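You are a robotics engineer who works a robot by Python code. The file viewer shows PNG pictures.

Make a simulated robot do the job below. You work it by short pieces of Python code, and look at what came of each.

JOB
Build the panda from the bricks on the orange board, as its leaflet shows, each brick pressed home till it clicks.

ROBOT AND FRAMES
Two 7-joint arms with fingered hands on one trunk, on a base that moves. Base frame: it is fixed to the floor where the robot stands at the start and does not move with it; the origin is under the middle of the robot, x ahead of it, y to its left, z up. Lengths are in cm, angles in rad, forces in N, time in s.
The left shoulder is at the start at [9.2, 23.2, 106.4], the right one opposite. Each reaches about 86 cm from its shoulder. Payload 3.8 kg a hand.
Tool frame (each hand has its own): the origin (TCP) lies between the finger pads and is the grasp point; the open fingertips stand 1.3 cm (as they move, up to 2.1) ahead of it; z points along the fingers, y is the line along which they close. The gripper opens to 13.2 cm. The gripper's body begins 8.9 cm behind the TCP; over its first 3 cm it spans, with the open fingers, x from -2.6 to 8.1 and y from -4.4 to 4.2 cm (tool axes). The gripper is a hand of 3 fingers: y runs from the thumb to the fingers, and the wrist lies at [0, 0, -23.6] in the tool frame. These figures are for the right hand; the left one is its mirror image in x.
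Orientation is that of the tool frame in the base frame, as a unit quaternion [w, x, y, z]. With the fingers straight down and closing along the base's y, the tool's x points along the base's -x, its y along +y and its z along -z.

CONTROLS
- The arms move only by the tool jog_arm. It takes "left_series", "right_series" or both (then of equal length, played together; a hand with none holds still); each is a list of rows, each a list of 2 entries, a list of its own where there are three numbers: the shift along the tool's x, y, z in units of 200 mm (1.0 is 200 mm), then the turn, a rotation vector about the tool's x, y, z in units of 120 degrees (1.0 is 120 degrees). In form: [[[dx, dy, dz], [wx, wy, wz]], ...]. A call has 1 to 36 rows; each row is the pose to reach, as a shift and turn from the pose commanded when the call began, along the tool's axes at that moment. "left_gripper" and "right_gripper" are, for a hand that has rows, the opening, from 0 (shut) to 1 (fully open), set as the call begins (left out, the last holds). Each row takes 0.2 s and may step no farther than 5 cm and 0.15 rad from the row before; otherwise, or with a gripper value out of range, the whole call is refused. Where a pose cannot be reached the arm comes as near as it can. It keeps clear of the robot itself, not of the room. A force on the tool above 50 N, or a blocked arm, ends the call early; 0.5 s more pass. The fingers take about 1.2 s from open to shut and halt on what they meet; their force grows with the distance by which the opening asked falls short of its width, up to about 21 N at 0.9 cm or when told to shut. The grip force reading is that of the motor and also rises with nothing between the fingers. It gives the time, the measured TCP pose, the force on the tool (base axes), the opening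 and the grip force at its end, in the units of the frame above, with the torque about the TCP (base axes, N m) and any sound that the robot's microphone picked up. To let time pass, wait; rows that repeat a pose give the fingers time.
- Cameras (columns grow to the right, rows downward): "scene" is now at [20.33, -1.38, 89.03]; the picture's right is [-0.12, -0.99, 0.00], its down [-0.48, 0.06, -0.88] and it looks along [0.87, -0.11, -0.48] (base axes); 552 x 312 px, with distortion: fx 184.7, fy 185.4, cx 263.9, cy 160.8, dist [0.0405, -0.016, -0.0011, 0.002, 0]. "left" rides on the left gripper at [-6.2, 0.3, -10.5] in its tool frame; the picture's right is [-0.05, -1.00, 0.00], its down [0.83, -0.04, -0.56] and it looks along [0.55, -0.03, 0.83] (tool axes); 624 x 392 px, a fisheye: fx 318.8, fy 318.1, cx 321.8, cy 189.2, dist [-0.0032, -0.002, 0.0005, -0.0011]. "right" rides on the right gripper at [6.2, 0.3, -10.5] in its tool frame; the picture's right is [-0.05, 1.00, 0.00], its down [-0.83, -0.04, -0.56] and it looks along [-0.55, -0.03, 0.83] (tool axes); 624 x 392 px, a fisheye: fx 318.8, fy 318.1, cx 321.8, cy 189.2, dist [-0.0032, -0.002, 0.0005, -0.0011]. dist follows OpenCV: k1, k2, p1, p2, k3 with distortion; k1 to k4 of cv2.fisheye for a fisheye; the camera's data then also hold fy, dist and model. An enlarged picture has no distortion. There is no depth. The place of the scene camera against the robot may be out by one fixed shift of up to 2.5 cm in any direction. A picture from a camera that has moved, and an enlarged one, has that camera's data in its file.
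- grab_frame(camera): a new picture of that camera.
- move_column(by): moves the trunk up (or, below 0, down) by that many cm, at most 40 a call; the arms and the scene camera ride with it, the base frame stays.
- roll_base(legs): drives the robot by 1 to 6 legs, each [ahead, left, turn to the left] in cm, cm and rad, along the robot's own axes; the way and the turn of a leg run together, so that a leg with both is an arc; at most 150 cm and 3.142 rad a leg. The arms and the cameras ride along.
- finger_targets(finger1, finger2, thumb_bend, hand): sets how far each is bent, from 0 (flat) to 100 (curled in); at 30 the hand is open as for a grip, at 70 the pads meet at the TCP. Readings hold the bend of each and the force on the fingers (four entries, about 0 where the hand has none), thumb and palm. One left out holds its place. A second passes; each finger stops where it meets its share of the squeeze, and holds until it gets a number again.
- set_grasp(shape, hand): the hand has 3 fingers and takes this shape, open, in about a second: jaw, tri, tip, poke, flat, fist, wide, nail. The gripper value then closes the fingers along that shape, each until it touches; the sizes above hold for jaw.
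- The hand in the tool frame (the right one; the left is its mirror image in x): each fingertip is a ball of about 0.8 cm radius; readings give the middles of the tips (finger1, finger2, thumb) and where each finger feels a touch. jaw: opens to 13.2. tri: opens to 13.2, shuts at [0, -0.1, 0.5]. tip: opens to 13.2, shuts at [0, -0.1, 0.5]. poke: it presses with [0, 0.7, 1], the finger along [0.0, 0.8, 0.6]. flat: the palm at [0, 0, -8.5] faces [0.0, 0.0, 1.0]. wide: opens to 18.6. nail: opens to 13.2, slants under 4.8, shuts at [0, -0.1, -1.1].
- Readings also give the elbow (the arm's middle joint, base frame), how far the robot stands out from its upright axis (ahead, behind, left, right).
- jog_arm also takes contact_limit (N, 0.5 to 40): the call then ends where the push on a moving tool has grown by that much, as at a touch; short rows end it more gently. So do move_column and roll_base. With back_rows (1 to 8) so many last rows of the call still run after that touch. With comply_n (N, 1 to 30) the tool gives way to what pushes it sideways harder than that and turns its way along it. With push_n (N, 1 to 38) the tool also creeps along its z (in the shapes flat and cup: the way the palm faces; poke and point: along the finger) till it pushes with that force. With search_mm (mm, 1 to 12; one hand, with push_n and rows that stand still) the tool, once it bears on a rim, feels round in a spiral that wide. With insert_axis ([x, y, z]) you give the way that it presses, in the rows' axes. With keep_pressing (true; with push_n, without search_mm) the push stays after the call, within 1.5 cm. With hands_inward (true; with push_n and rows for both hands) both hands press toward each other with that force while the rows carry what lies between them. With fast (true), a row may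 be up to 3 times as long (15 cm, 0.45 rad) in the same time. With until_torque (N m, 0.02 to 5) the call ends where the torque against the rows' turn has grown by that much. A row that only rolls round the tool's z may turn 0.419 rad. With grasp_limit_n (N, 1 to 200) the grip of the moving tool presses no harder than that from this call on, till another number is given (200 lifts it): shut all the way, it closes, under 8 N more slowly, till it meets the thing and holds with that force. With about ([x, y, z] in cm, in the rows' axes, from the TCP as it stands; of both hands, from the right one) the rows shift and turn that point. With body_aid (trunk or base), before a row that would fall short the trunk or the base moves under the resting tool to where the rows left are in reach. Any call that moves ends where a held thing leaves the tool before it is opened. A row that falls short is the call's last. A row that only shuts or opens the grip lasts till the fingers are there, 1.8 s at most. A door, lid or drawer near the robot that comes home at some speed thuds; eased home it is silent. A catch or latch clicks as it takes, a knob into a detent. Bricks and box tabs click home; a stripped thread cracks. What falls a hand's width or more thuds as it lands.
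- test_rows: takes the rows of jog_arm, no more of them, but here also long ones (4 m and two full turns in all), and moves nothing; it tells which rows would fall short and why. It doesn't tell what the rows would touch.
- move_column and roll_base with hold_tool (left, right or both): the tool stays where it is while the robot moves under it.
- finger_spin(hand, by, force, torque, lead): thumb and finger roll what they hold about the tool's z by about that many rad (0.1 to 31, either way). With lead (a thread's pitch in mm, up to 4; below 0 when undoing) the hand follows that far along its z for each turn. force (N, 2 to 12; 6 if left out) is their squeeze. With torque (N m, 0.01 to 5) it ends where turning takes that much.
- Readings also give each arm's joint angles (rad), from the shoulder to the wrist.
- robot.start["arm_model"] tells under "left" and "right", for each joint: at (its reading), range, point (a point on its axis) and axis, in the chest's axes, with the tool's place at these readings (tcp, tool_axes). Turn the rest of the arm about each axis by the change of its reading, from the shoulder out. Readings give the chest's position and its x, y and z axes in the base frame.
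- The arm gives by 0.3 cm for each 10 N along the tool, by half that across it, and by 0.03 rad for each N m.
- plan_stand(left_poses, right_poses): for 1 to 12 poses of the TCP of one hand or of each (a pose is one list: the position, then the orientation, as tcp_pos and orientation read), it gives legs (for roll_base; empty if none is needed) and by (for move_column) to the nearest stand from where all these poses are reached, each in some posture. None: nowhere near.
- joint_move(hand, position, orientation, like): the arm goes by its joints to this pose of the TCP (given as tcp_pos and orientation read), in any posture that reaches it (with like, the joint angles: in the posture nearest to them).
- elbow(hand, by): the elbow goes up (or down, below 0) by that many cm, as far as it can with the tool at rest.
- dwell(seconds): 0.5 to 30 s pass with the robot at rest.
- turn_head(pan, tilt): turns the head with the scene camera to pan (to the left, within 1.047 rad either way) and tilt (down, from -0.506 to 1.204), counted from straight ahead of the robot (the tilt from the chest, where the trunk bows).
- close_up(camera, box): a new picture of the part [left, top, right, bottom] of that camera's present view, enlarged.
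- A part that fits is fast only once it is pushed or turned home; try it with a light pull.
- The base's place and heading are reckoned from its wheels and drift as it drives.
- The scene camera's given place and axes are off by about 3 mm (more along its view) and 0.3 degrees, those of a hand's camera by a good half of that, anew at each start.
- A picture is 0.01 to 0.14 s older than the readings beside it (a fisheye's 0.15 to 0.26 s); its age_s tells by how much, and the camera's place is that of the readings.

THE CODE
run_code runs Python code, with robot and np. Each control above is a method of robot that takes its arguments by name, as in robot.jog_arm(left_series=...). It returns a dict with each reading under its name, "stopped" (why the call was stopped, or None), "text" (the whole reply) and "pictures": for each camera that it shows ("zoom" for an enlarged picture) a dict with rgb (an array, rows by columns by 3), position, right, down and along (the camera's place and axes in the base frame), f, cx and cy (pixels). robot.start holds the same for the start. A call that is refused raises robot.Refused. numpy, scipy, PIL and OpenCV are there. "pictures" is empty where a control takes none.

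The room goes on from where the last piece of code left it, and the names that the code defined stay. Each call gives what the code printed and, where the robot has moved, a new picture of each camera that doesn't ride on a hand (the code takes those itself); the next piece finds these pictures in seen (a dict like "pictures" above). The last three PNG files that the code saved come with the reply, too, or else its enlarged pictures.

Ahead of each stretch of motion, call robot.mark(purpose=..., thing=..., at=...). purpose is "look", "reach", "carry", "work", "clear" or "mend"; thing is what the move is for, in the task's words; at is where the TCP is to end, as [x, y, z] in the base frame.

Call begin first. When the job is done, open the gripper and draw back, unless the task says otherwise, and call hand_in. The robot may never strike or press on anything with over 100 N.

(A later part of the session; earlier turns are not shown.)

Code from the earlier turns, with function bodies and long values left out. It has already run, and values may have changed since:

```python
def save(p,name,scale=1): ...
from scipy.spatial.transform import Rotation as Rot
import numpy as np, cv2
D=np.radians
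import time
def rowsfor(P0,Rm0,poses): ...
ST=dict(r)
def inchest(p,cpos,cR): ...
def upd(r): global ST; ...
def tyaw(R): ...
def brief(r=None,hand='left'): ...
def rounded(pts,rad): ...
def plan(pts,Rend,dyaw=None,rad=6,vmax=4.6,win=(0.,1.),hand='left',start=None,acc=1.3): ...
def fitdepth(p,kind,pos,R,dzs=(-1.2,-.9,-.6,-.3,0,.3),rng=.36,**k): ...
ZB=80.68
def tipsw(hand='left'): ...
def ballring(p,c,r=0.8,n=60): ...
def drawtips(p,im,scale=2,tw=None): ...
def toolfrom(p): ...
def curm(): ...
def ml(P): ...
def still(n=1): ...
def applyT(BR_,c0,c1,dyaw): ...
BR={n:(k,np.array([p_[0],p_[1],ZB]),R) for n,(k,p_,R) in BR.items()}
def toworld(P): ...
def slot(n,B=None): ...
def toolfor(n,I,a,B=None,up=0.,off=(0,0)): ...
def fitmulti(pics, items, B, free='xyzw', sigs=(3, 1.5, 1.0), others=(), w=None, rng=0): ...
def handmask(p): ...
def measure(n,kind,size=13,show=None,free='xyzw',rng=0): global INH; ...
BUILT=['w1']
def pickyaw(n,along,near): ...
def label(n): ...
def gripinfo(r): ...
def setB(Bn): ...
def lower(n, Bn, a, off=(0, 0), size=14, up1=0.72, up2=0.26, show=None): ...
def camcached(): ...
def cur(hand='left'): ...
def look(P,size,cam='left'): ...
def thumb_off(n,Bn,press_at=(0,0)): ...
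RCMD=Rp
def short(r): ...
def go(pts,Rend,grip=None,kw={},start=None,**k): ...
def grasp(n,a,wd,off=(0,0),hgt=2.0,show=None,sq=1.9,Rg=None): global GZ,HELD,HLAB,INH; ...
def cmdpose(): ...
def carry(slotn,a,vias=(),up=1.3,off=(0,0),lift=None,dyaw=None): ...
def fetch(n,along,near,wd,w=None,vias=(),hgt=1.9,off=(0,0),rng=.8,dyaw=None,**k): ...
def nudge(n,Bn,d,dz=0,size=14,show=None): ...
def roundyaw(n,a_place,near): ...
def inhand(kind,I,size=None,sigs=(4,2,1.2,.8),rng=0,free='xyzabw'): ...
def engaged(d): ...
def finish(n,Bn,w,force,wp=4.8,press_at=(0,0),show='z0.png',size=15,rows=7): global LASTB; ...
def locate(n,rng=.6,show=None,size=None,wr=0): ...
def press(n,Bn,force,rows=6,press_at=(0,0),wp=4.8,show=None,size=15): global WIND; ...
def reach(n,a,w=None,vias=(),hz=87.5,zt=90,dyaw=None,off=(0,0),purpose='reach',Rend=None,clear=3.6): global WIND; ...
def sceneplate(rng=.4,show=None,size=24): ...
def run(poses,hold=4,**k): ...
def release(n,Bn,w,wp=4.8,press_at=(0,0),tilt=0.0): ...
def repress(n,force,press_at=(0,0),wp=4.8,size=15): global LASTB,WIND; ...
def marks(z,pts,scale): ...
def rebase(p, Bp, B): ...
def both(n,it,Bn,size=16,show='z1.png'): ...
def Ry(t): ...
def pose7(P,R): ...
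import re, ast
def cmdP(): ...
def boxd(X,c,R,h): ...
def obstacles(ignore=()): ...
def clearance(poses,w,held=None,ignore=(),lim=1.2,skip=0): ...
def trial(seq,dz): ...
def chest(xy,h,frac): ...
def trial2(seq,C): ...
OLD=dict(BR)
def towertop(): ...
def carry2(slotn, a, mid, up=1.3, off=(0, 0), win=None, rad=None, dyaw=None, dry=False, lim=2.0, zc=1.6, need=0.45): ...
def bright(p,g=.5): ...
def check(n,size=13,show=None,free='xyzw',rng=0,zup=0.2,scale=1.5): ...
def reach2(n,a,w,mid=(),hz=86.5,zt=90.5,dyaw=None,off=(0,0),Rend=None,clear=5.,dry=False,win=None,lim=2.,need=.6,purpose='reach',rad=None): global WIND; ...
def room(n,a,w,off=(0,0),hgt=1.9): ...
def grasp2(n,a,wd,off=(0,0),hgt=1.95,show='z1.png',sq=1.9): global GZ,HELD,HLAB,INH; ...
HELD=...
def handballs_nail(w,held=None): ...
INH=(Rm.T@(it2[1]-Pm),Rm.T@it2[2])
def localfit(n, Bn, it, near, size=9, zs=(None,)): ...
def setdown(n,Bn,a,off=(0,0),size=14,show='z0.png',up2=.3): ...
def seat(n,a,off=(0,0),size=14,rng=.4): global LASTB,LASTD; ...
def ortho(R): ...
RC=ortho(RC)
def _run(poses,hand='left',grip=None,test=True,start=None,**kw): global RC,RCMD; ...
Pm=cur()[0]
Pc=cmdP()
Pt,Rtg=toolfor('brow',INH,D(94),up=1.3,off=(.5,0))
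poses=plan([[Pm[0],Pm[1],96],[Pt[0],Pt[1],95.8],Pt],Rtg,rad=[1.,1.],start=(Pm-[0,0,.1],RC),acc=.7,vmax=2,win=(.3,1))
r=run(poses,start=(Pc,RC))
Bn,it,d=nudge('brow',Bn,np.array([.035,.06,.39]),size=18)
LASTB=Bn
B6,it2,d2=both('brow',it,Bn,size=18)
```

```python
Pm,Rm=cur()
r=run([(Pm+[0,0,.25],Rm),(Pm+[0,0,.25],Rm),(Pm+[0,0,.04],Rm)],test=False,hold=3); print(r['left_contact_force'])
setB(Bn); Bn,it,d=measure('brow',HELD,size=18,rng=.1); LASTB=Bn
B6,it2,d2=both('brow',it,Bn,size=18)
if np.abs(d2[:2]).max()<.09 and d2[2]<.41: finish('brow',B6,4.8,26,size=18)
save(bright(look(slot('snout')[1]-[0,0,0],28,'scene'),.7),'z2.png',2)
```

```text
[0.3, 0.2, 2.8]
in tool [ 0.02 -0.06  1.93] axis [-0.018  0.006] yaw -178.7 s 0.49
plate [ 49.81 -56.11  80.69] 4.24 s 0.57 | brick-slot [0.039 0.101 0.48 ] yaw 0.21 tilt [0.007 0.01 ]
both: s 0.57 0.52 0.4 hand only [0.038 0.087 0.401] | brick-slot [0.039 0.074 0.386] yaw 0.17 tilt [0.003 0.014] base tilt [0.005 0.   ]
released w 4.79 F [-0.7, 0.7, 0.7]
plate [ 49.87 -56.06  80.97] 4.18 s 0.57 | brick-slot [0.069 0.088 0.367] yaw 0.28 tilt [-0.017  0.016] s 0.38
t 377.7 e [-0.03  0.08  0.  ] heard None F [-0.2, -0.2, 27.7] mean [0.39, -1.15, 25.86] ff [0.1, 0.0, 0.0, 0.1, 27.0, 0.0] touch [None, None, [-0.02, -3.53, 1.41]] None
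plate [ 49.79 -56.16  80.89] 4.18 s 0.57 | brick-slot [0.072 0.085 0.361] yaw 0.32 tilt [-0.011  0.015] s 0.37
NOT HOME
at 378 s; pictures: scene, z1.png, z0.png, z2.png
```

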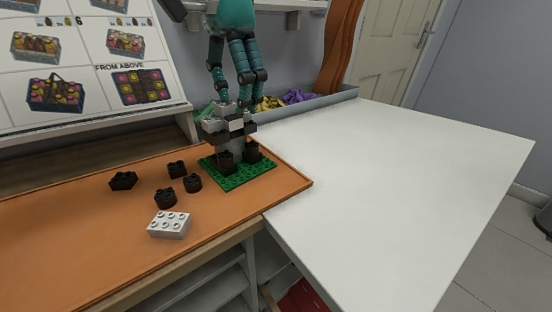

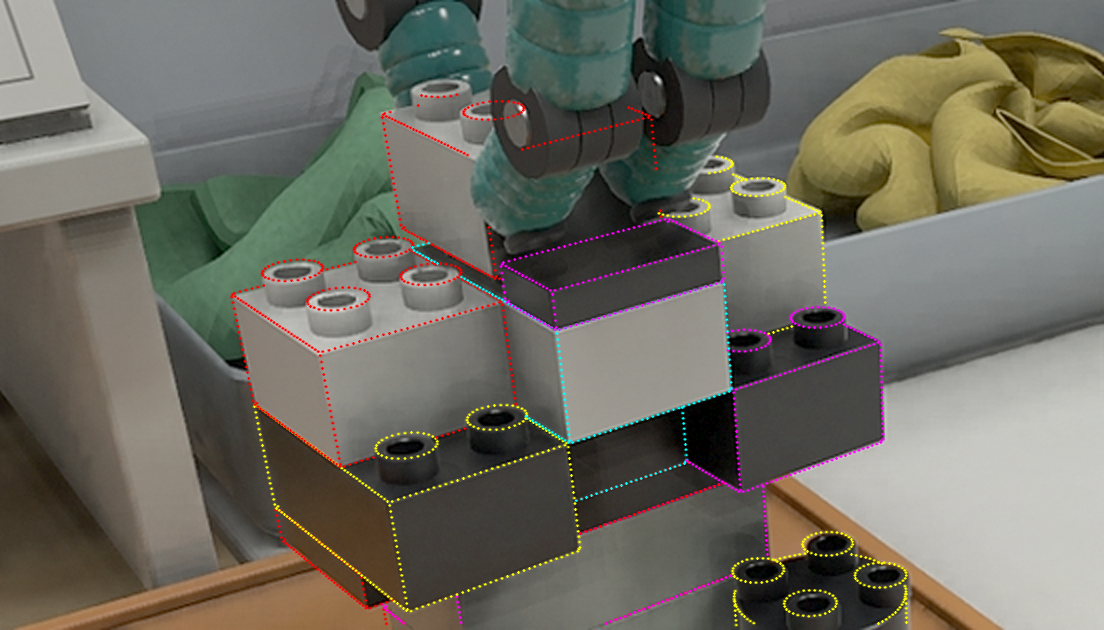

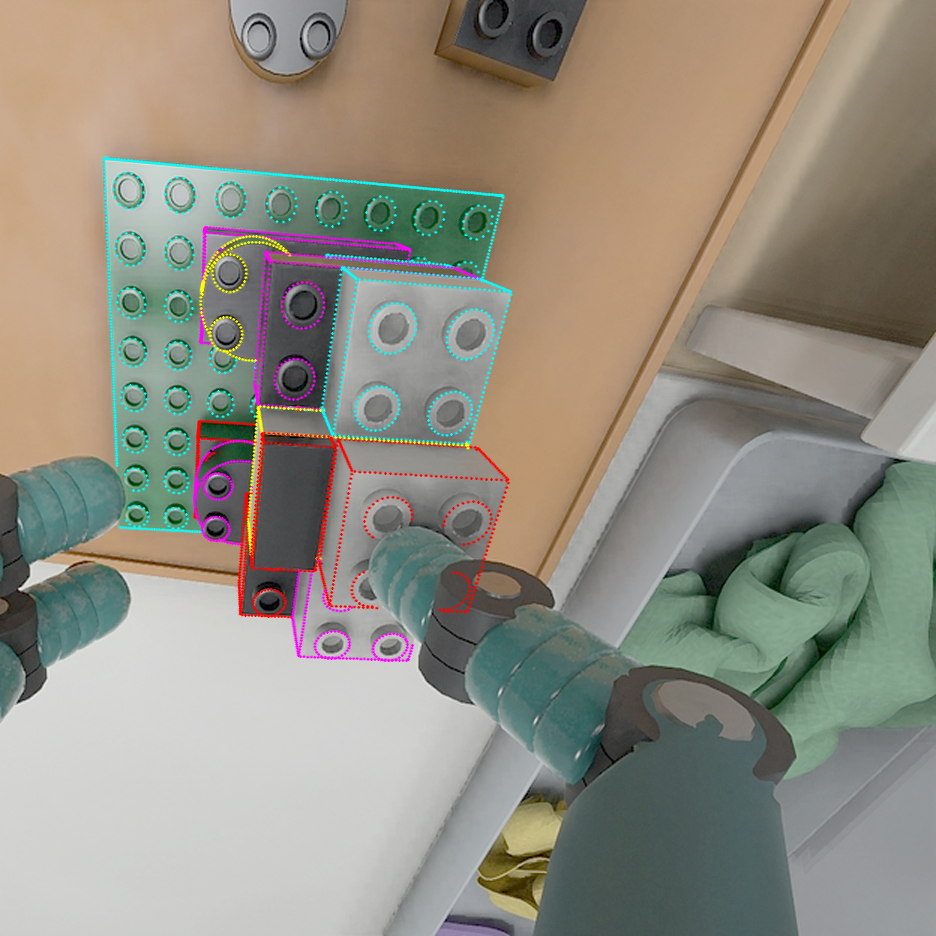

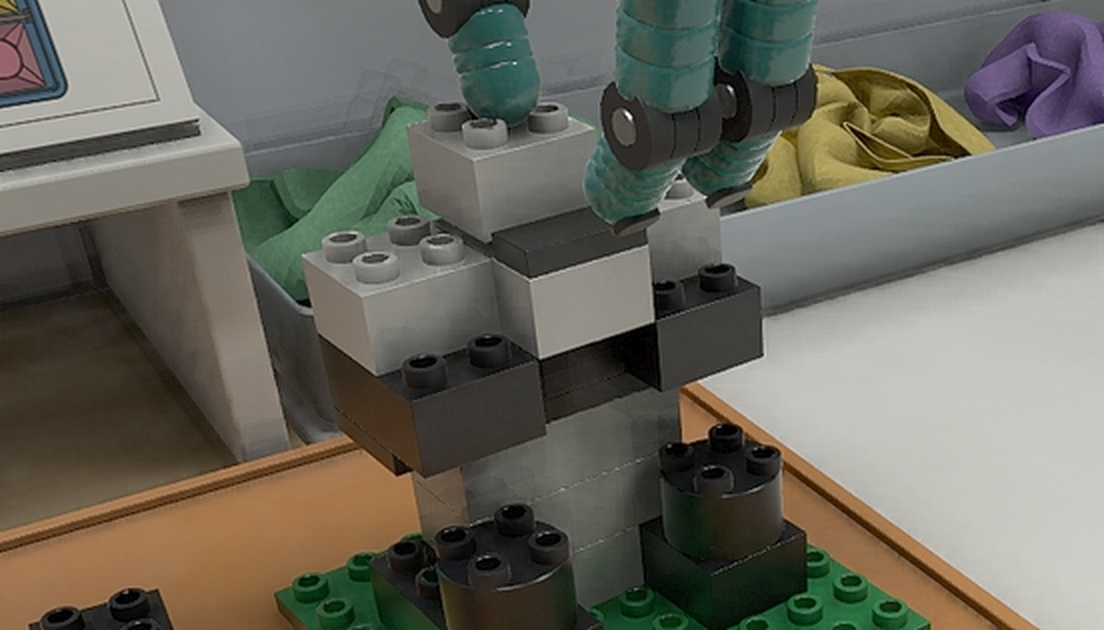

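```python
Pm,Rm=cur(); Pc=cmdP(); th=np.array(ST['left_fingertips'][2]); seatP=Pm+Rm@th; print(th,np.round(Pm,2),np.round(Pc,2),np.round(LASTB[2].T@(seatP-slot('brow',LASTB)[1]),2))
P0=seatP-RC@np.array([th[0],th[1],.42]); dv=LASTB[2]@np.array([-.13,-.2,0])
robot.mark(purpose='mend',thing='press white 2x2 brick home',at=ml(P0))
r=run([((Pc+P0)/2,RC),(P0+[0,0,.15],RC),(P0+dv+[0,0,.2],RC)],start=(Pc,RC),hold=0,test=False); WIND=np.zeros(3)
r=upd(robot.jog_arm(left_series=still(5),push_n=4)); print(r['left_contact_force'],r.get('left_mean force'),r.get('left_touch'),r.get('heard'))
setB(LASTB); Bn,it,d=check('brow',size=18,zup=.17,rng=.2,show='z0.png'); LASTB=Bn
B6,it2,d2=both('brow',it,Bn,size=18)
Pm,Rm=cur(); print('thumb',np.round(B6[2].T@(Pm+Rm@np.array(ST['left_fingertips'][2])-slot('brow',B6)[1]),2))
```

```text
[ 0.05 -3.32  0.41] [ 47.9  -56.29  95.24] [ 47.84 -55.87  93.93] [-0.16  0.04  3.17]
[0.8, 0.4, 5.9] [0.45, 0.24, 3.37] [None, None, [-0.2, -3.35, 1.19]] None
plate [ 49.77 -56.15  80.76] 4.23 s 0.57 | brick-slot [ 0.024 -0.056  0.283] yaw -0.03 tilt [-0.025 -0.019] s 0.36
both: s 0.56 0.48 0.37 hand only [ 0.014 -0.042  0.296] | brick-slot [ 0.019 -0.047  0.278] yaw -0.07 tilt [-0.028 -0.015] base tilt [ 0.001 -0.002]
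thumb [-0.34 -0.19  3.21]
at 381 s; pictures: scene, z0.png, z1.png
```

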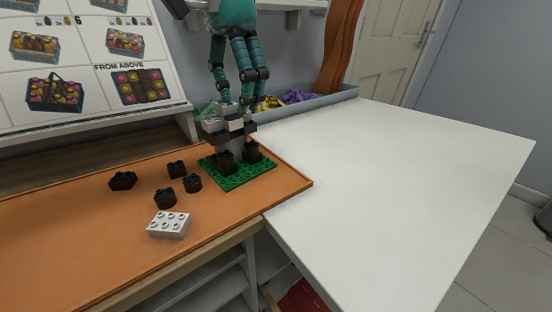

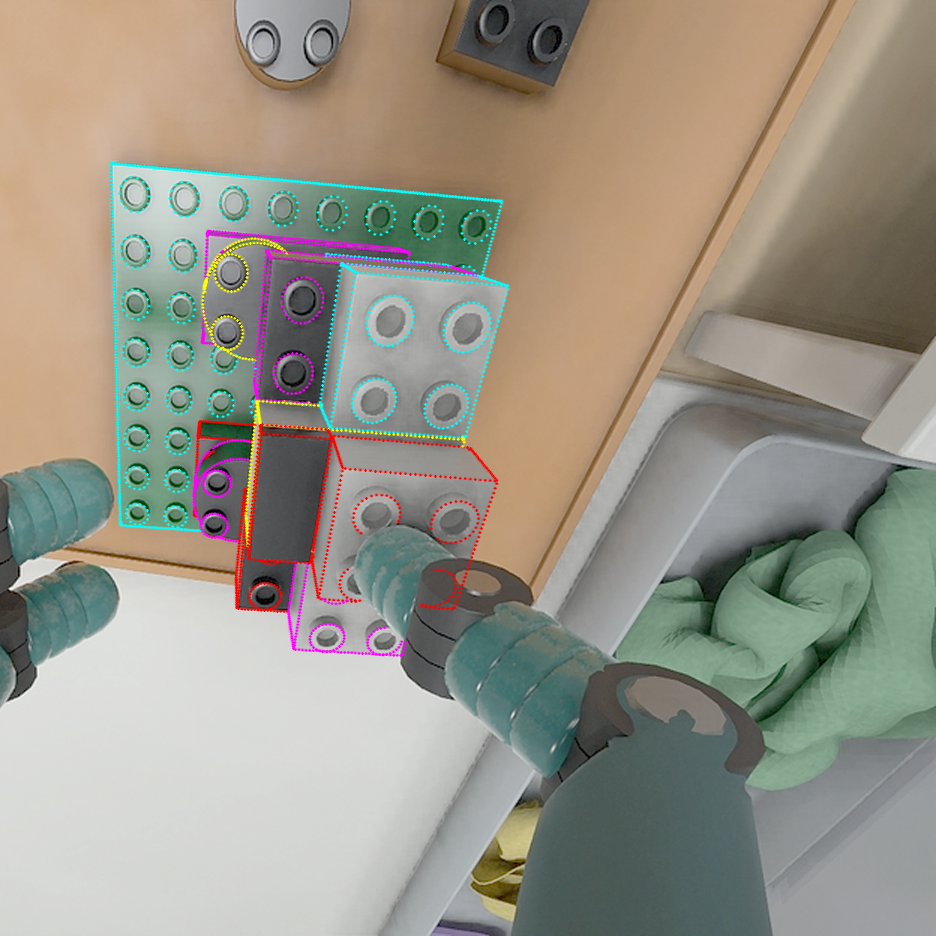

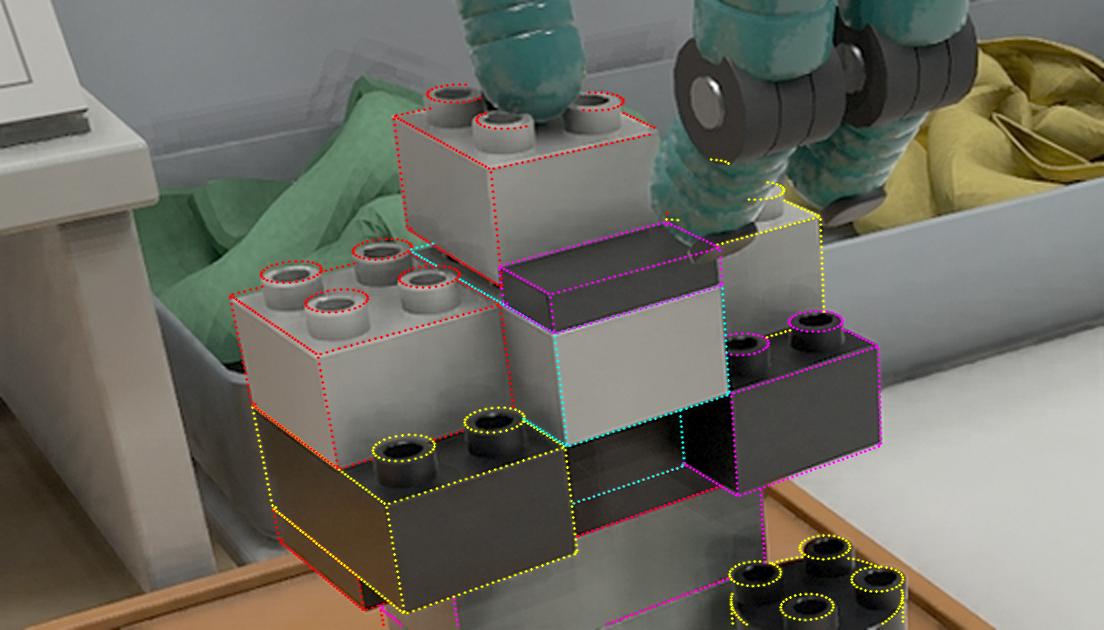

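```python
robot.mark(purpose='work',thing='press white 2x2 brick home',at=ml(Pm-[0,0,.4]))
r,(Bn,it,d)=press('brow',B6,26,press_at=(-.03,-.14),size=18,show='z0.png',rows=6); setB(Bn); LASTB=Bn
save(bright(look(slot('snout')[1]-[0,0,0],28,'scene'),.7),'z2.png',2)
```

```text
t 382.0 e [0.18 0.02 0.  ] heard click F [0.5, -1.2, 26.8] mean [0.21, -1.17, 25.11] ff [0.0, 0.0, 0.1, 0.1, 26.7, 0.0] touch [None, None, [-0.29, -3.61, 1.31]] None
plate [ 49.78 -56.18  80.87] 4.13 s 0.57 | brick-slot [-0.007 -0.021 -0.009] yaw -0.15 tilt [0. 0.] s 0.37
at 382 s; pictures: scene, z0.png, z2.png
```

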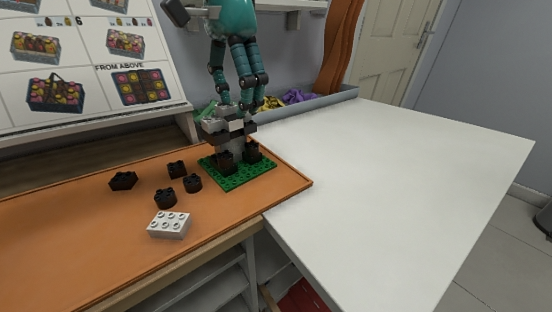

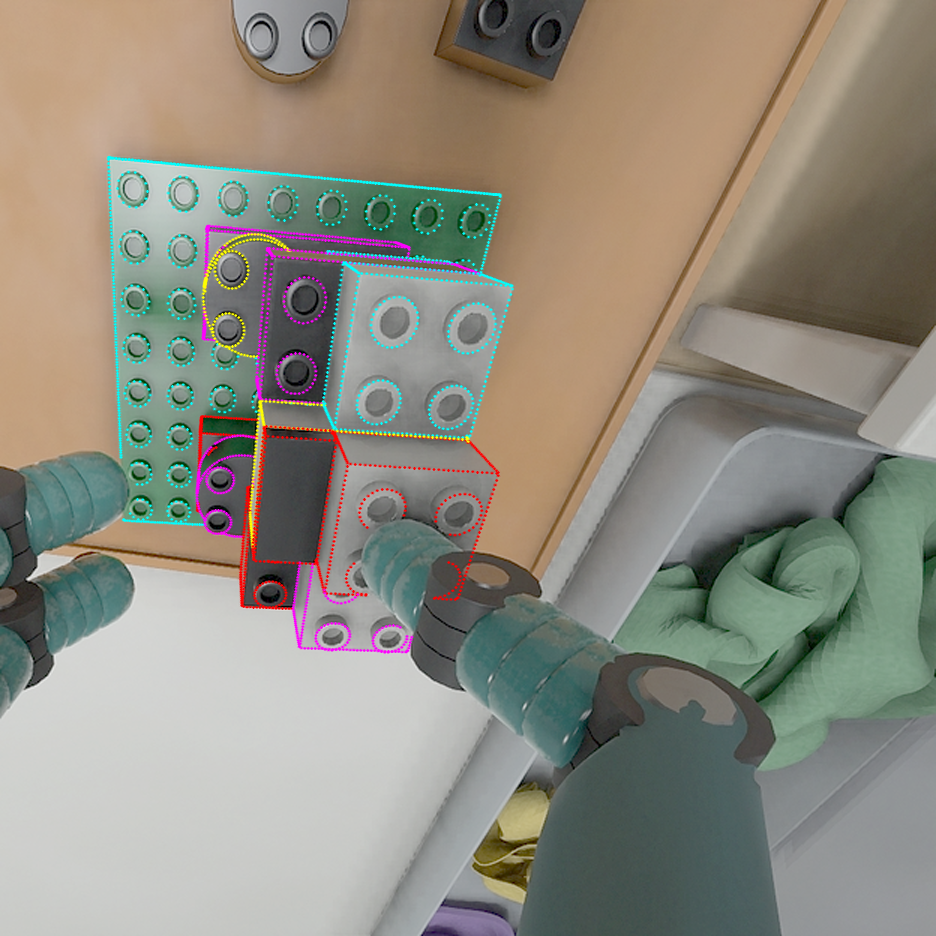

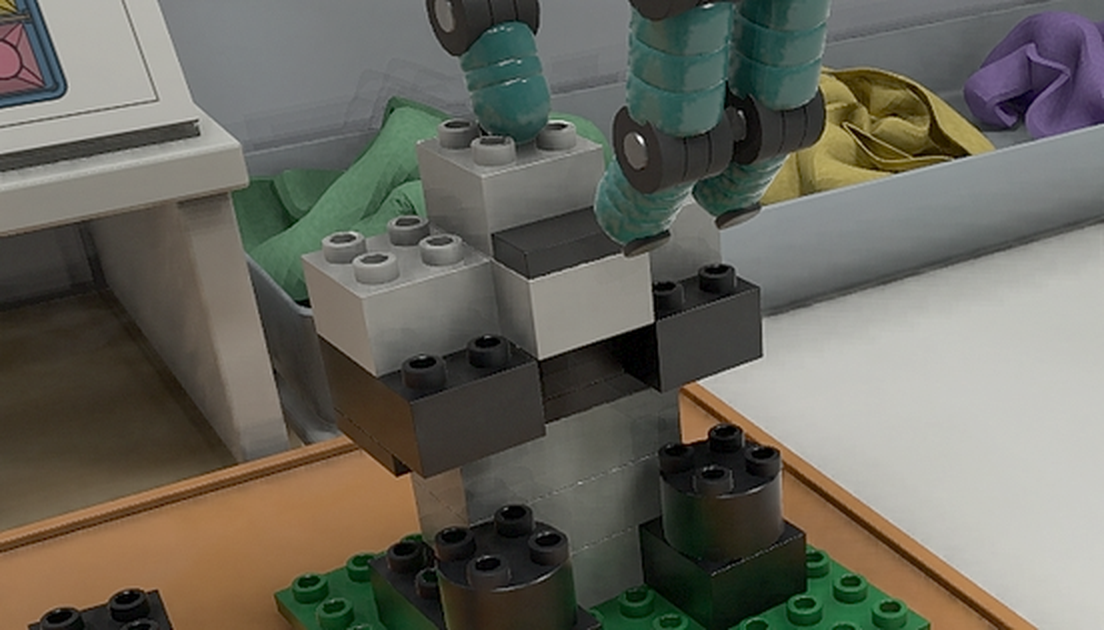

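```python
BUILT.append('brow')
a=pickyaw('K22b',0,84); OFF=(-.3,-.22); room('K22b',a,4.0,off=OFF,hgt=2.0)
r=reach2('K22b',a,4.0,hz=86,zt=98,rad=[2.4,5],lim=2.5,off=(-.6,-.2))
if r:
    s=locate('K22b',rng=.8,show='z1.png'); locate('Rb',rng=.6); locate('Ra',rng=.6); a=pickyaw('K22b',0,84); room('K22b',a,4.0,off=OFF,hgt=2.0)
    save(camcached(),'z2.png',1.5)
```

```text
rows 4 close: [('K22b', 'tip', np.float64(2.5), 0.18), ('Rb', 'dip', np.float64(3.0), 0.17)]
rows 10 close: [('K22b', 'tip', np.float64(9.0), 2.08), ('Rb', 'tip', np.float64(9.0), 2.3), ('brow', 'tip', np.float64(1.0), 2.05)]
t 385.9 P [54.58, -44.16, 85.89] q [1.4, 1.05, -1.35, 1.67, -1.63, 1.34, 1.53] F [-0.3, -1.1, -0.4] w 4.04 gf 0.1
K22b [ 54.27 -44.96  80.94] moved [ 0.02 -0.22  0.26] yaw 84.4 s 0.6
Rb [ 46.75 -46.25  79.31] moved [-1.12 -0.27 -1.37] yaw 147.3 s 0.29
Ra [ 46.82 -41.28  80.93] moved [ 0.02 -0.21  0.25] yaw 71.1 s 0.62
rows 4 close: [('K22b', 'tip', np.float64(2.0), 0.18), ('Rb', 'dip', np.float64(3.0), 1.44)]
at 386 s; pictures: scene, z1.png, z2.png
```

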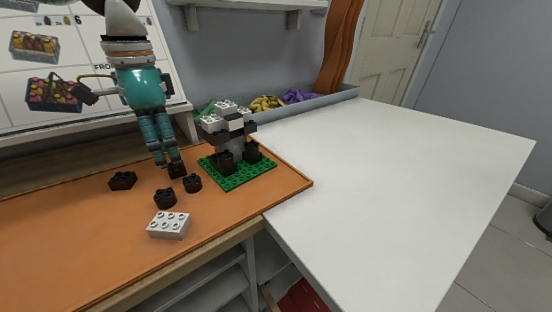

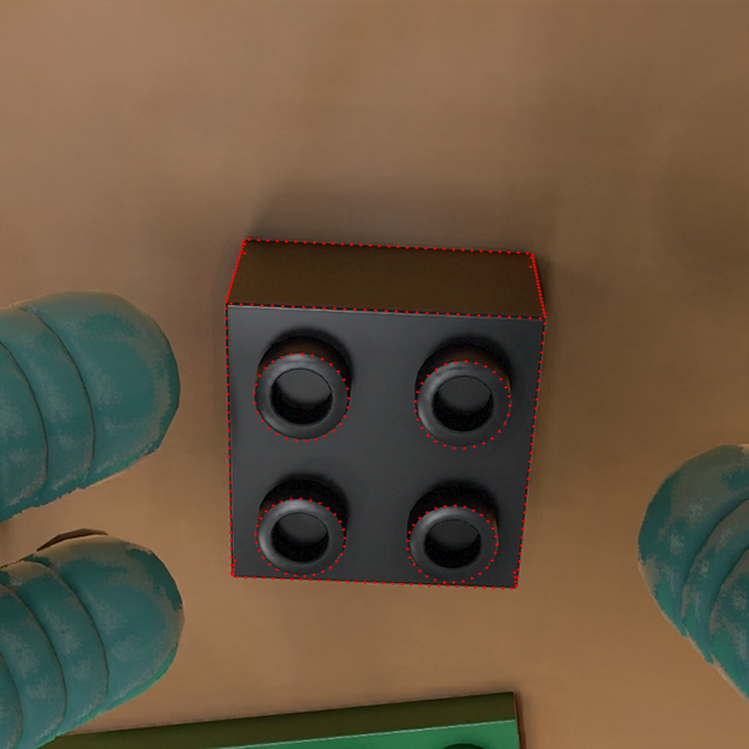

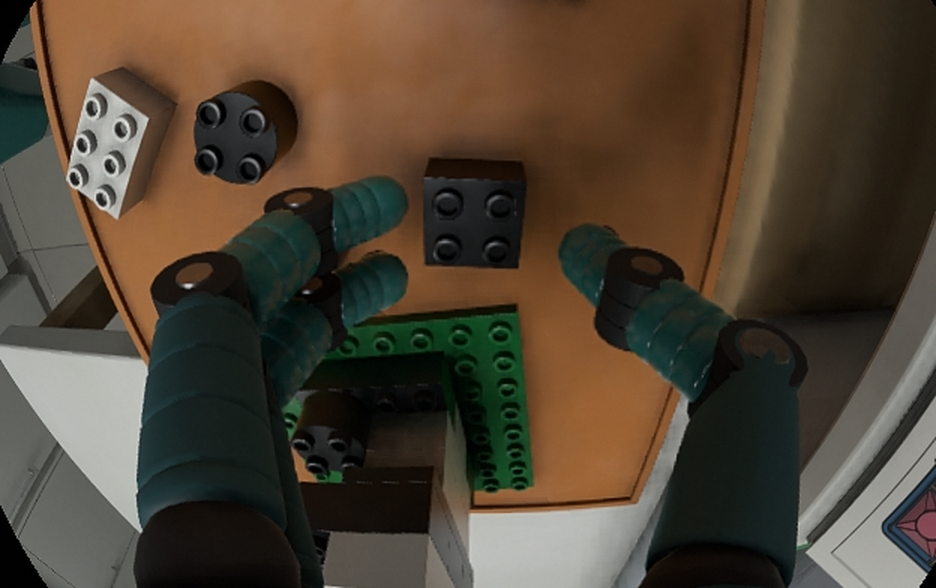

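```python
BR['Rb']=('R',np.array([47.89,-46.19,ZB]),OLD['Rb'][2]); k,p_,R_=BR['Ra']; BR['Ra']=(k,p_*[1,1,0]+[0,0,ZB],R_)
room('K22b',a,4.0,off=OFF,hgt=2.0)
ok=grasp2('K22b',a,3.2,off=(-.3,-.18),hgt=2.0); print(ok)
if ok:
    del BR['K22b']; Pm=cur()[0]
    r=carry2('eyeL',94,[[Pm[0],Pm[1]+.3,97.5]],off=(0,.6),rad=[4,2],lim=2.,zc=.8,win=(.3,.9),dry=True)
```

```text
rows 4 close: [('K22b', 'tip', np.float64(2.0), 0.18), ('Rb', 'dip', np.float64(3.0), 0.17)]
in tool [0.4  0.1  2.18] axis [ 0.002 -0.003] yaw -179.8 s 0.59
trim [0.1  0.   0.18]
t 388.5 grip w 2.8 gf 20.4 ff [9.7, 9.0, 0.0, 0.1, 18.8, 0.1] tips [[-1.22, 2.1, 0.55], [1.19, 2.09, 0.55], [-0.02, -2.25, 0.3]] touch [[-1.09, 1.56, 0.52], [1.21, 1.62, 0.51], [-0.02, -1.6, 0.36]] F [0.3, 0.0, 0.0] None None
in tool [ 0.35 -0.04  1.98] axis [-0.001  0.008] yaw -179.3 s 0.57
True
rows 10 close: [('cheekL', 'held', np.float64(9.0), 0.85), ('snout', 'held', np.float64(9.0), 1.04), ('nose', 'held', np.float64(9.0), 0.89), ('brow', 'held', np.float64(9.0), 0.6)]
not run; to [ 51.1 -51.9  94.8] zt 96.7 every row is in reach
left fingertips at the last pose, as now bent (base frame): [[48.7, -50.8, 94.3], [48.9, -53.2, 94
at 389 s; pictures: scene, z1.png
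```

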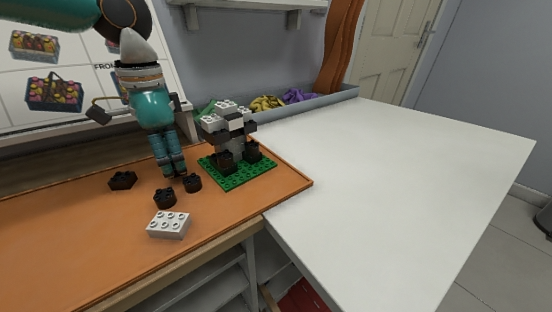

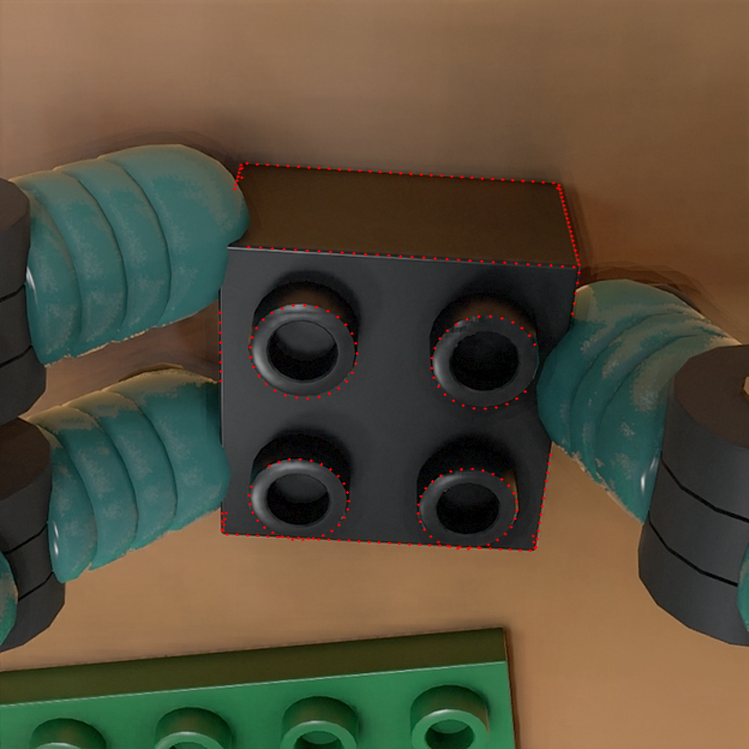

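```python
def meas2(n,size=18,rng=.1,show='z0.png'):
    global INH,LASTB
    Bn,it,d=measure(n,HELD,show=show,rng=rng,size=size); setB(Bn)
    B6,it2,d2=both(n,it,Bn,size=size); Pm,Rm=cur(); INH=(Rm.T@(it2[1]-Pm),Rm.T@it2[2]); LASTB=B6
    return B6,it2,d2
def engaged(d): return (max(abs(d[0]),abs(d[1]))<.055 and d[2]<.37) or (max(abs(d[0]),abs(d[1]))<.1 and d[2]<.32)
def renudge(n,Bn,e):
    Pm,Rm=cur(); dv=Bn[2]@np.array([-e[0],-e[1],0]); f=max(0,ST.get('left_mean force',ST['left_contact_force'])[2])*.04
    r=run([(Pm+dv*.6+[0,0,f+.22],Rm),(Pm+dv+[0,0,f+.22],Rm),(Pm+dv+[0,0,f],Rm),(Pm+dv+[0,0,f-max(0,e[2]-.27)],Rm)],test=False); print('nudge F',r.get('left_mean force'))
def seat(n,a,off=(0,0),size=18,rng=.4,tries=1):
    if ST['left_grip_force']<3: print('LOST'); return False
    Bn,it,d=meas2(n,size,rng)
    if np.abs(d[:2]).max()>1.6 or np.linalg.norm(ST['left_contact_force'])>3: print('TOO FAR OFF'); return False
    Pm,Rm=cur(); P2,R2=toolfor(n,INH,D(a),B=Bn,up=0); o=Bn[2]@np.array([off[0],off[1],0]); f=o*.2
    poses=[(P2+o+.4*(Pm-P2-o)*[1,1,0]+[0,0,.95],R2),(P2+o+[0,0,.8],R2),(P2+f*1.5+[0,0,.66],R2),(P2+f+[0,0,.48],R2),(P2+f+[0,0,.28],R2)]
    r=run(poses); print('set down F',r.get('left_mean force'))
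    Bn,it,d=meas2(n,size)
    for _ in range(tries):
        if engaged(d) or d[2]>.7 or np.abs(d[:2]).max()>.4: break
        F=Bn[2].T@np.array(ST.get('left_mean force',ST['left_contact_force'])); e=d.copy()
        o=np.array(off,float); on=o/max(np.linalg.norm(o),1e-9); push=F[:2]@on
        if push>1 and e[:2]@on<.05: e[:2]=e[:2]-on*(e[:2]@on)-on*(.05+.035*push); print('rubs its neighbour')
        renudge(n,Bn,e); Bn,it,d=meas2(n,size)
    return engaged(d)
r=carry2('eyeL',94,[[Pm[0],Pm[1]+.3,97.5]],off=(0,.6),rad=[4,2],lim=2.,zc=.8,win=(.3,.9))
if r: print(seat('eyeL',94,off=(0,.15)))
```

```text
rows 10 close: [('cheekL', 'held', np.float64(9.0), 0.85), ('snout', 'held', np.float64(9.0), 1.04), ('nose', 'held', np.float64(9.0), 0.89), ('brow', 'held', np.float64(9.0), 0.6)]
t 391.4 P [50.93, -51.9, 94.73] q [1.6, 0.89, -1.3, 1.56, -1.52, 1.51, 1.8] F [-0.3, 0.1, 0.0] w 2.8 gf 21.0
in tool [ 0.36 -0.03  1.98] axis [-0.003  0.003] yaw -179.2 s 0.59
plate [ 49.81 -56.1   80.84] 4.28 s 0.56 | brick-slot [-0.148  0.554  0.963] yaw -0.39 tilt [0.005 0.   ]
both: s 0.56 0.48 0.45 hand only [-0.159  0.612  0.991] | brick-slot [-0.169  0.619  1.014] yaw -0.53 tilt [0.007 0.013] base tilt [ 0.002 -0.005]
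set down F [0.15, -1.28, 1.48]
in tool [ 0.41 -0.02  1.97] axis [-0.024 -0.   ] yaw -179.1 s 0.58
plate [ 49.74 -56.24  80.83] 4.12 s 0.56 | brick-slot [ 0.04  -0.024  0.301] yaw 0.33 tilt [-0.     0.012]
both: s 0.56 0.5 0.44 hand only [ 0.013 -0.001  0.326] | brick-slot [0.009 0.002 0.346] yaw 0.32 tilt [0.    0.023] base tilt [ 0.003 -0.002]
True
at 393 s; pictures: scene, z0.png, z1.png
```

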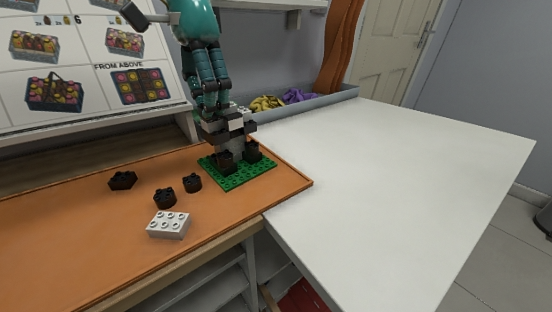

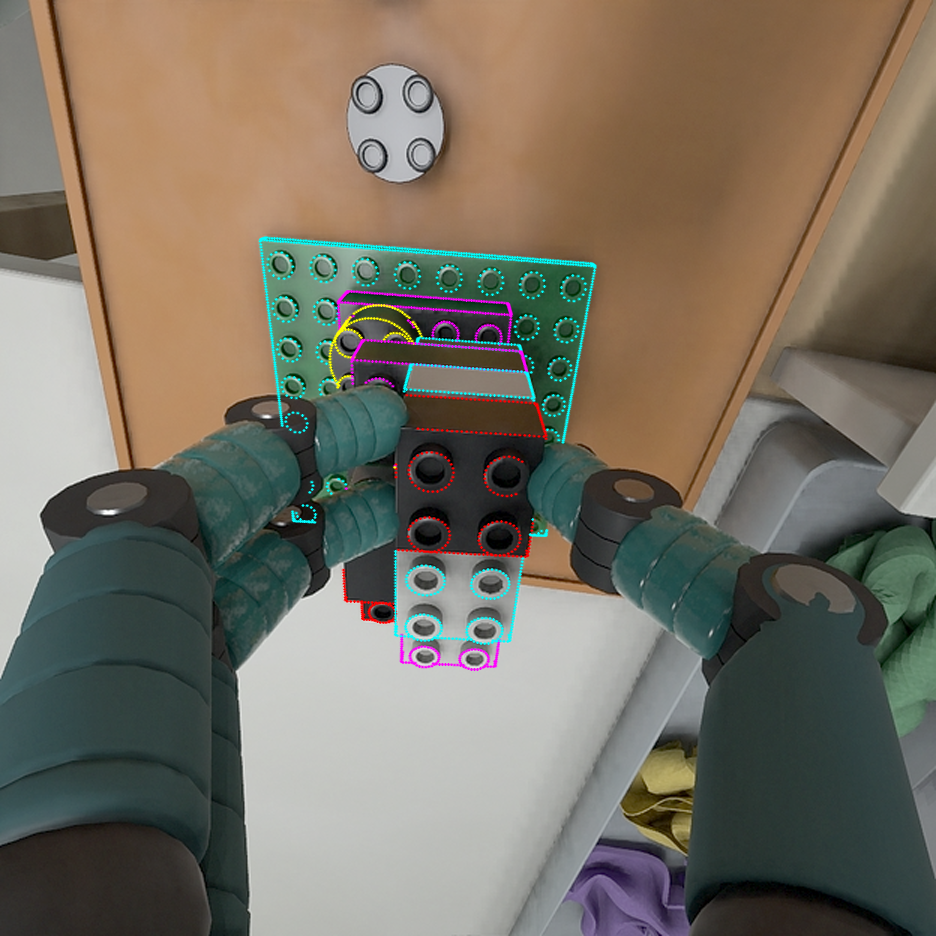

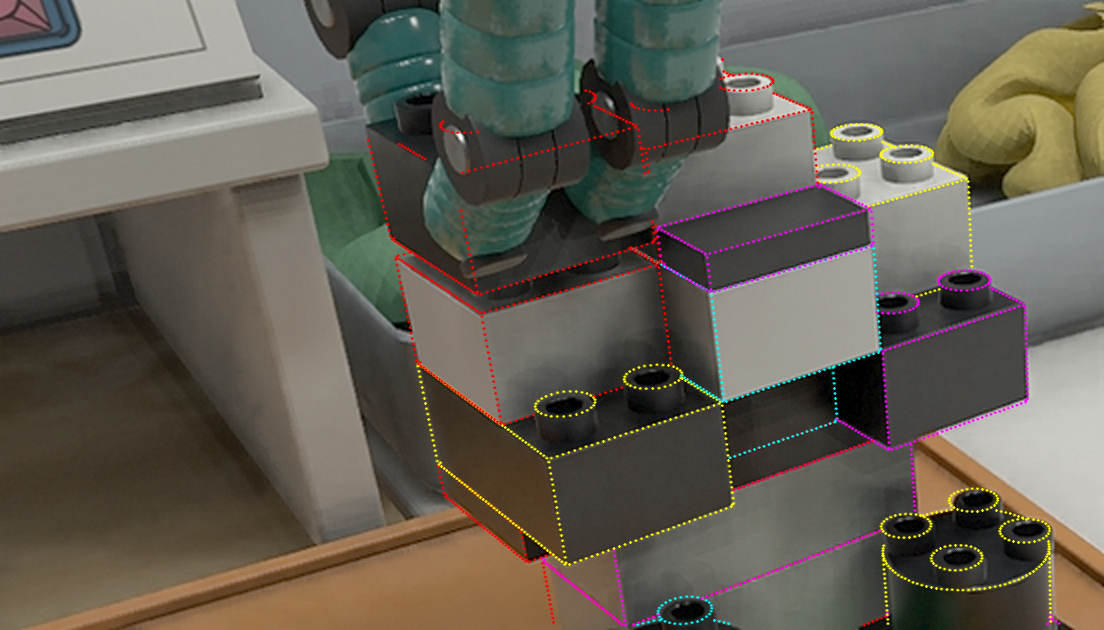

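```python
LAT=[-.003,.013,0]
finish('eyeL',LASTB,4.8,26,size=18)
save(bright(look(slot('snout')[1]-[0,0,0],28,'scene'),.7),'z2.png',2)
```

```text
released w 4.83 F [0.3, -0.5, -0.2]
plate [ 49.85 -56.1   80.85] 4.29 s 0.57 | brick-slot [ 0.053 -0.044  0.317] yaw 0.04 tilt [-0.005  0.032] s 0.53
t 398.1 e [-0.05 -0.06  0.  ] heard click F [0.7, 0.0, 26.5] mean [0.43, -1.28, 23.14] ff [0.1, 0.0, 0.1, 0.0, 26.3, 0.0] touch [None, None, [-0.29, -3.48, 1.28]] None
plate [ 49.8  -56.13  80.76] 4.18 s 0.57 | brick-slot [ 0.016 -0.005  0.037] yaw 0.04 tilt [-0.004  0.02 ] s 0.49
HOME
at 398 s; pictures: scene, z0.png, z2.png
```

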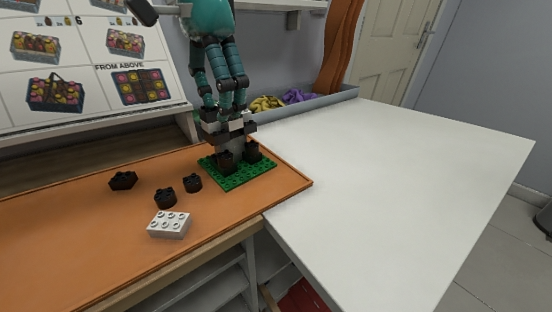

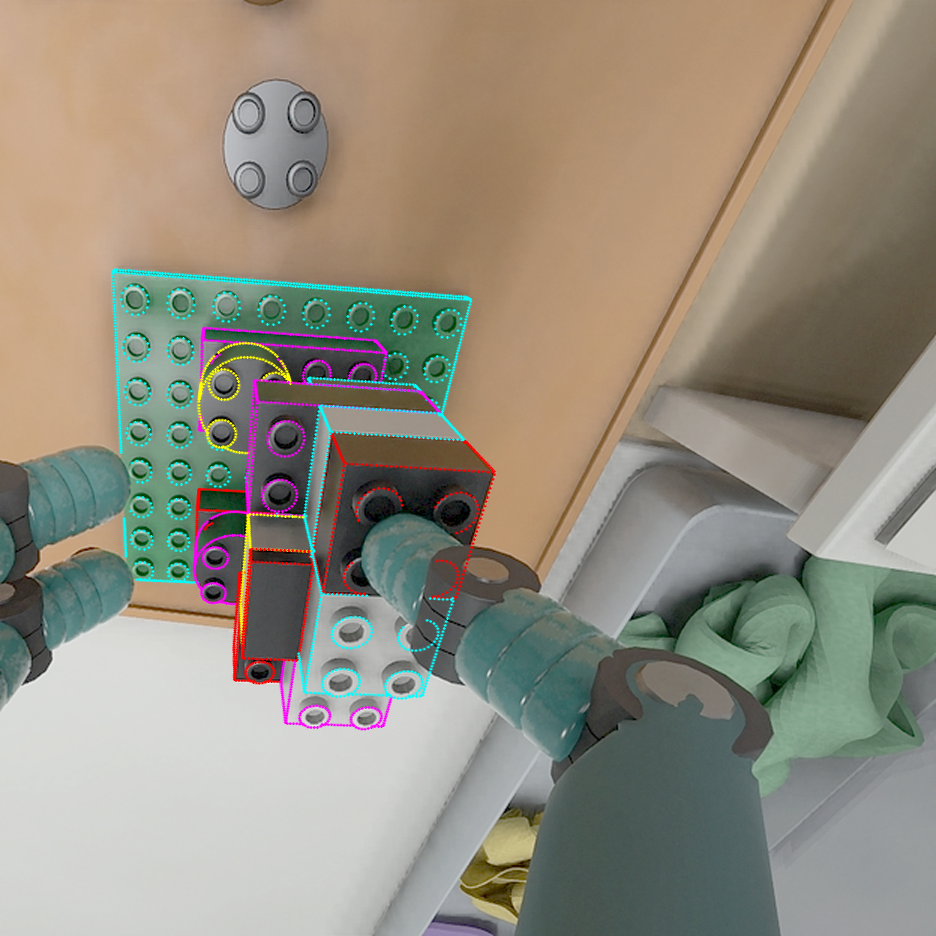

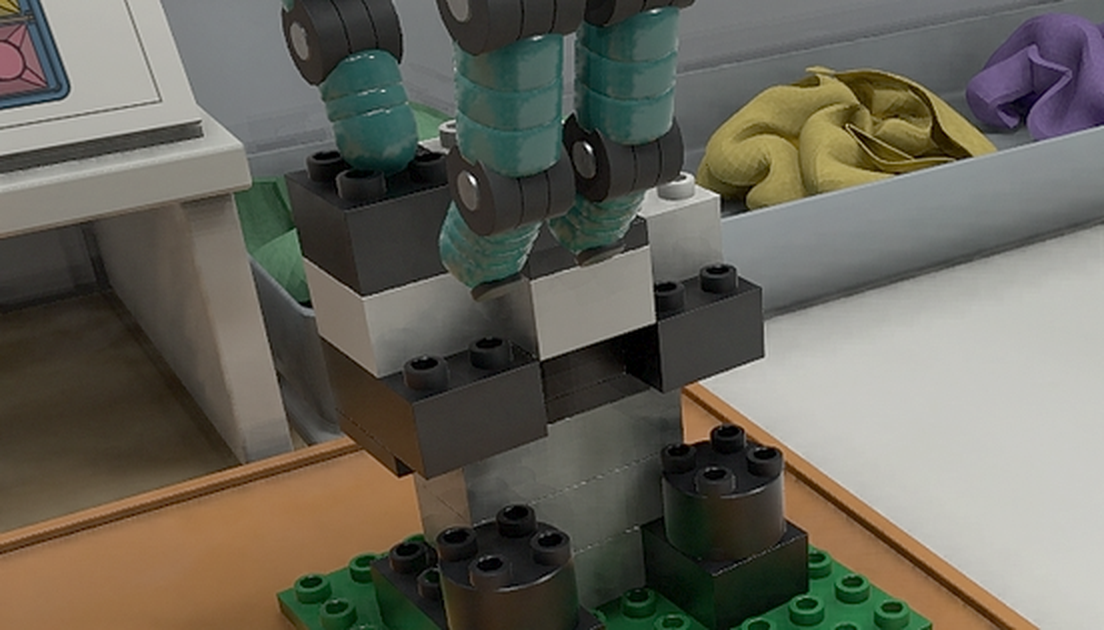

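```python
a=pickyaw('K22a',0,60); room('K22a',a,4.8,off=(.3,0),hgt=2.0)
r=reach2('K22a',a,4.8,hz=86,zt=96,rad=[2.4,7],lim=2.5,off=(.3,0))
if r:
    s=locate('K22a',rng=.8,show='z1.png'); a=pickyaw('K22a',0,60)
    if s>.45 and grasp2('K22a',a,3.2,off=(.3,0),hgt=2.0):
        del BR['K22a']; Pm=cur()[0]
        r=carry2('eyeR',94,[[Pm[0],Pm[1]-.3,98.5]],off=(0,-.6),rad=[9,2],lim=2.)
        if r: print(seat('eyeR',94,off=(0,-.18)))
```

```text
rows 4 close: [('K22a', 'tip', np.float64(2.5), 0.8)]
rows 11 close: [('K22a', 'tip', np.float64(10.0), 2.11)]
t 401.2 P [56.33, -35.96, 85.94] q [1.31, 1.29, -1.33, 1.83, -1.63, 1.29, 1.03] F [0.0, 0.5, -0.7] w 4.79 gf 0.0
K22a [ 56.46 -35.95  80.66] moved [ 0.11 -0.13 -0.02] yaw 60.2 s 0.62
in tool [-0.28  0.02  1.96] axis [ 0.003 -0.004] yaw 180.0 s 0.59
t 404.1 grip w 2.76 gf 20.8 ff [10.9, 9.8, 0.0, 0.0, 20.8, 0.0] tips [[-1.2, 2.14, 0.54], [1.2, 2.26, 0.5], [-0.01, -2.07, 0.42]] touch [[-1.13, 1.58, 0.41], [1.18, 1.69, 0.52], [0.04, -1.49, 0.38]] F [0.7, 0.4, 0.3] None None
in tool [-0.27  0.    1.87] axis [0.012 0.012] yaw -178.7 s 0.53
rows 14 close: [('snout', 'held', np.float64(13.0), 1.04), ('cheekR', 'held', np.float64(13.0), 0.85), ('nose', 'held', np.float64(13.0), 0.89), ('brow', 'held', np.float64(11.5), 0.59)]
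t 407.8 P [51.53, -60.21, 94.74] q [1.67, 0.63, -1.31, 1.15, -1.52, 1.52, 1.68] F [-0.2, 0.1, -0.4] w 2.75 gf 20.6
in tool [-0.27  0.01  1.86] axis [0.007 0.014] yaw -178.8 s 0.59
plate [ 49.84 -56.12  80.68] 4.19 s 0.57 | brick-slot [-0.231 -0.678  1.294] yaw -0.02 tilt [-0.001  0.002]
both: s 0.56 0.56 0.52 hand only [-0.218 -0.677  1.277] | brick-slot [-0.219 -0.704  1.234] yaw 0.0 tilt [-0.     0.002] base tilt [0.002 0.002]
set down F [-0.05, 0.41, 4.32]
in tool [-0.3  -0.01  1.82] axis [0.012 0.008] yaw -178.9 s 0.55
plate [ 49.84 -56.17  80.64] 3.77 s 0.58 | brick-slot [ 0.091 -0.159  0.488] yaw 0.55 tilt [ 0.005 -0.001]
both: s 0.6 0.56 0.5 hand only [ 0.072 -0.175  0.415] | brick-slot [ 0.045 -0.178  0.427] yaw -0.08 tilt [0.017 0.003] base tilt [ 0.001 -0.002]
nudge F [0.06, -0.88, 1.54]
in tool [-0.27 -0.03  1.84] axis [0.004 0.007] yaw -179.0 s 0.54
plate [ 49.8  -56.15  80.7 ] 4.03 s 0.58 | brick-slot [0.023 0.024 0.453] yaw 0.25 tilt [0.005 0.007]
both: s 0.6 0.56 0.5 hand only [0.028 0.004 0.336] | brick-slot [0.015 0.038 0.38 ] yaw 0.03 tilt [0.008 0.002] base tilt [ 0.002 -0.001]
False
at 411 s; pictures: scene, z0.png, z1.png
```

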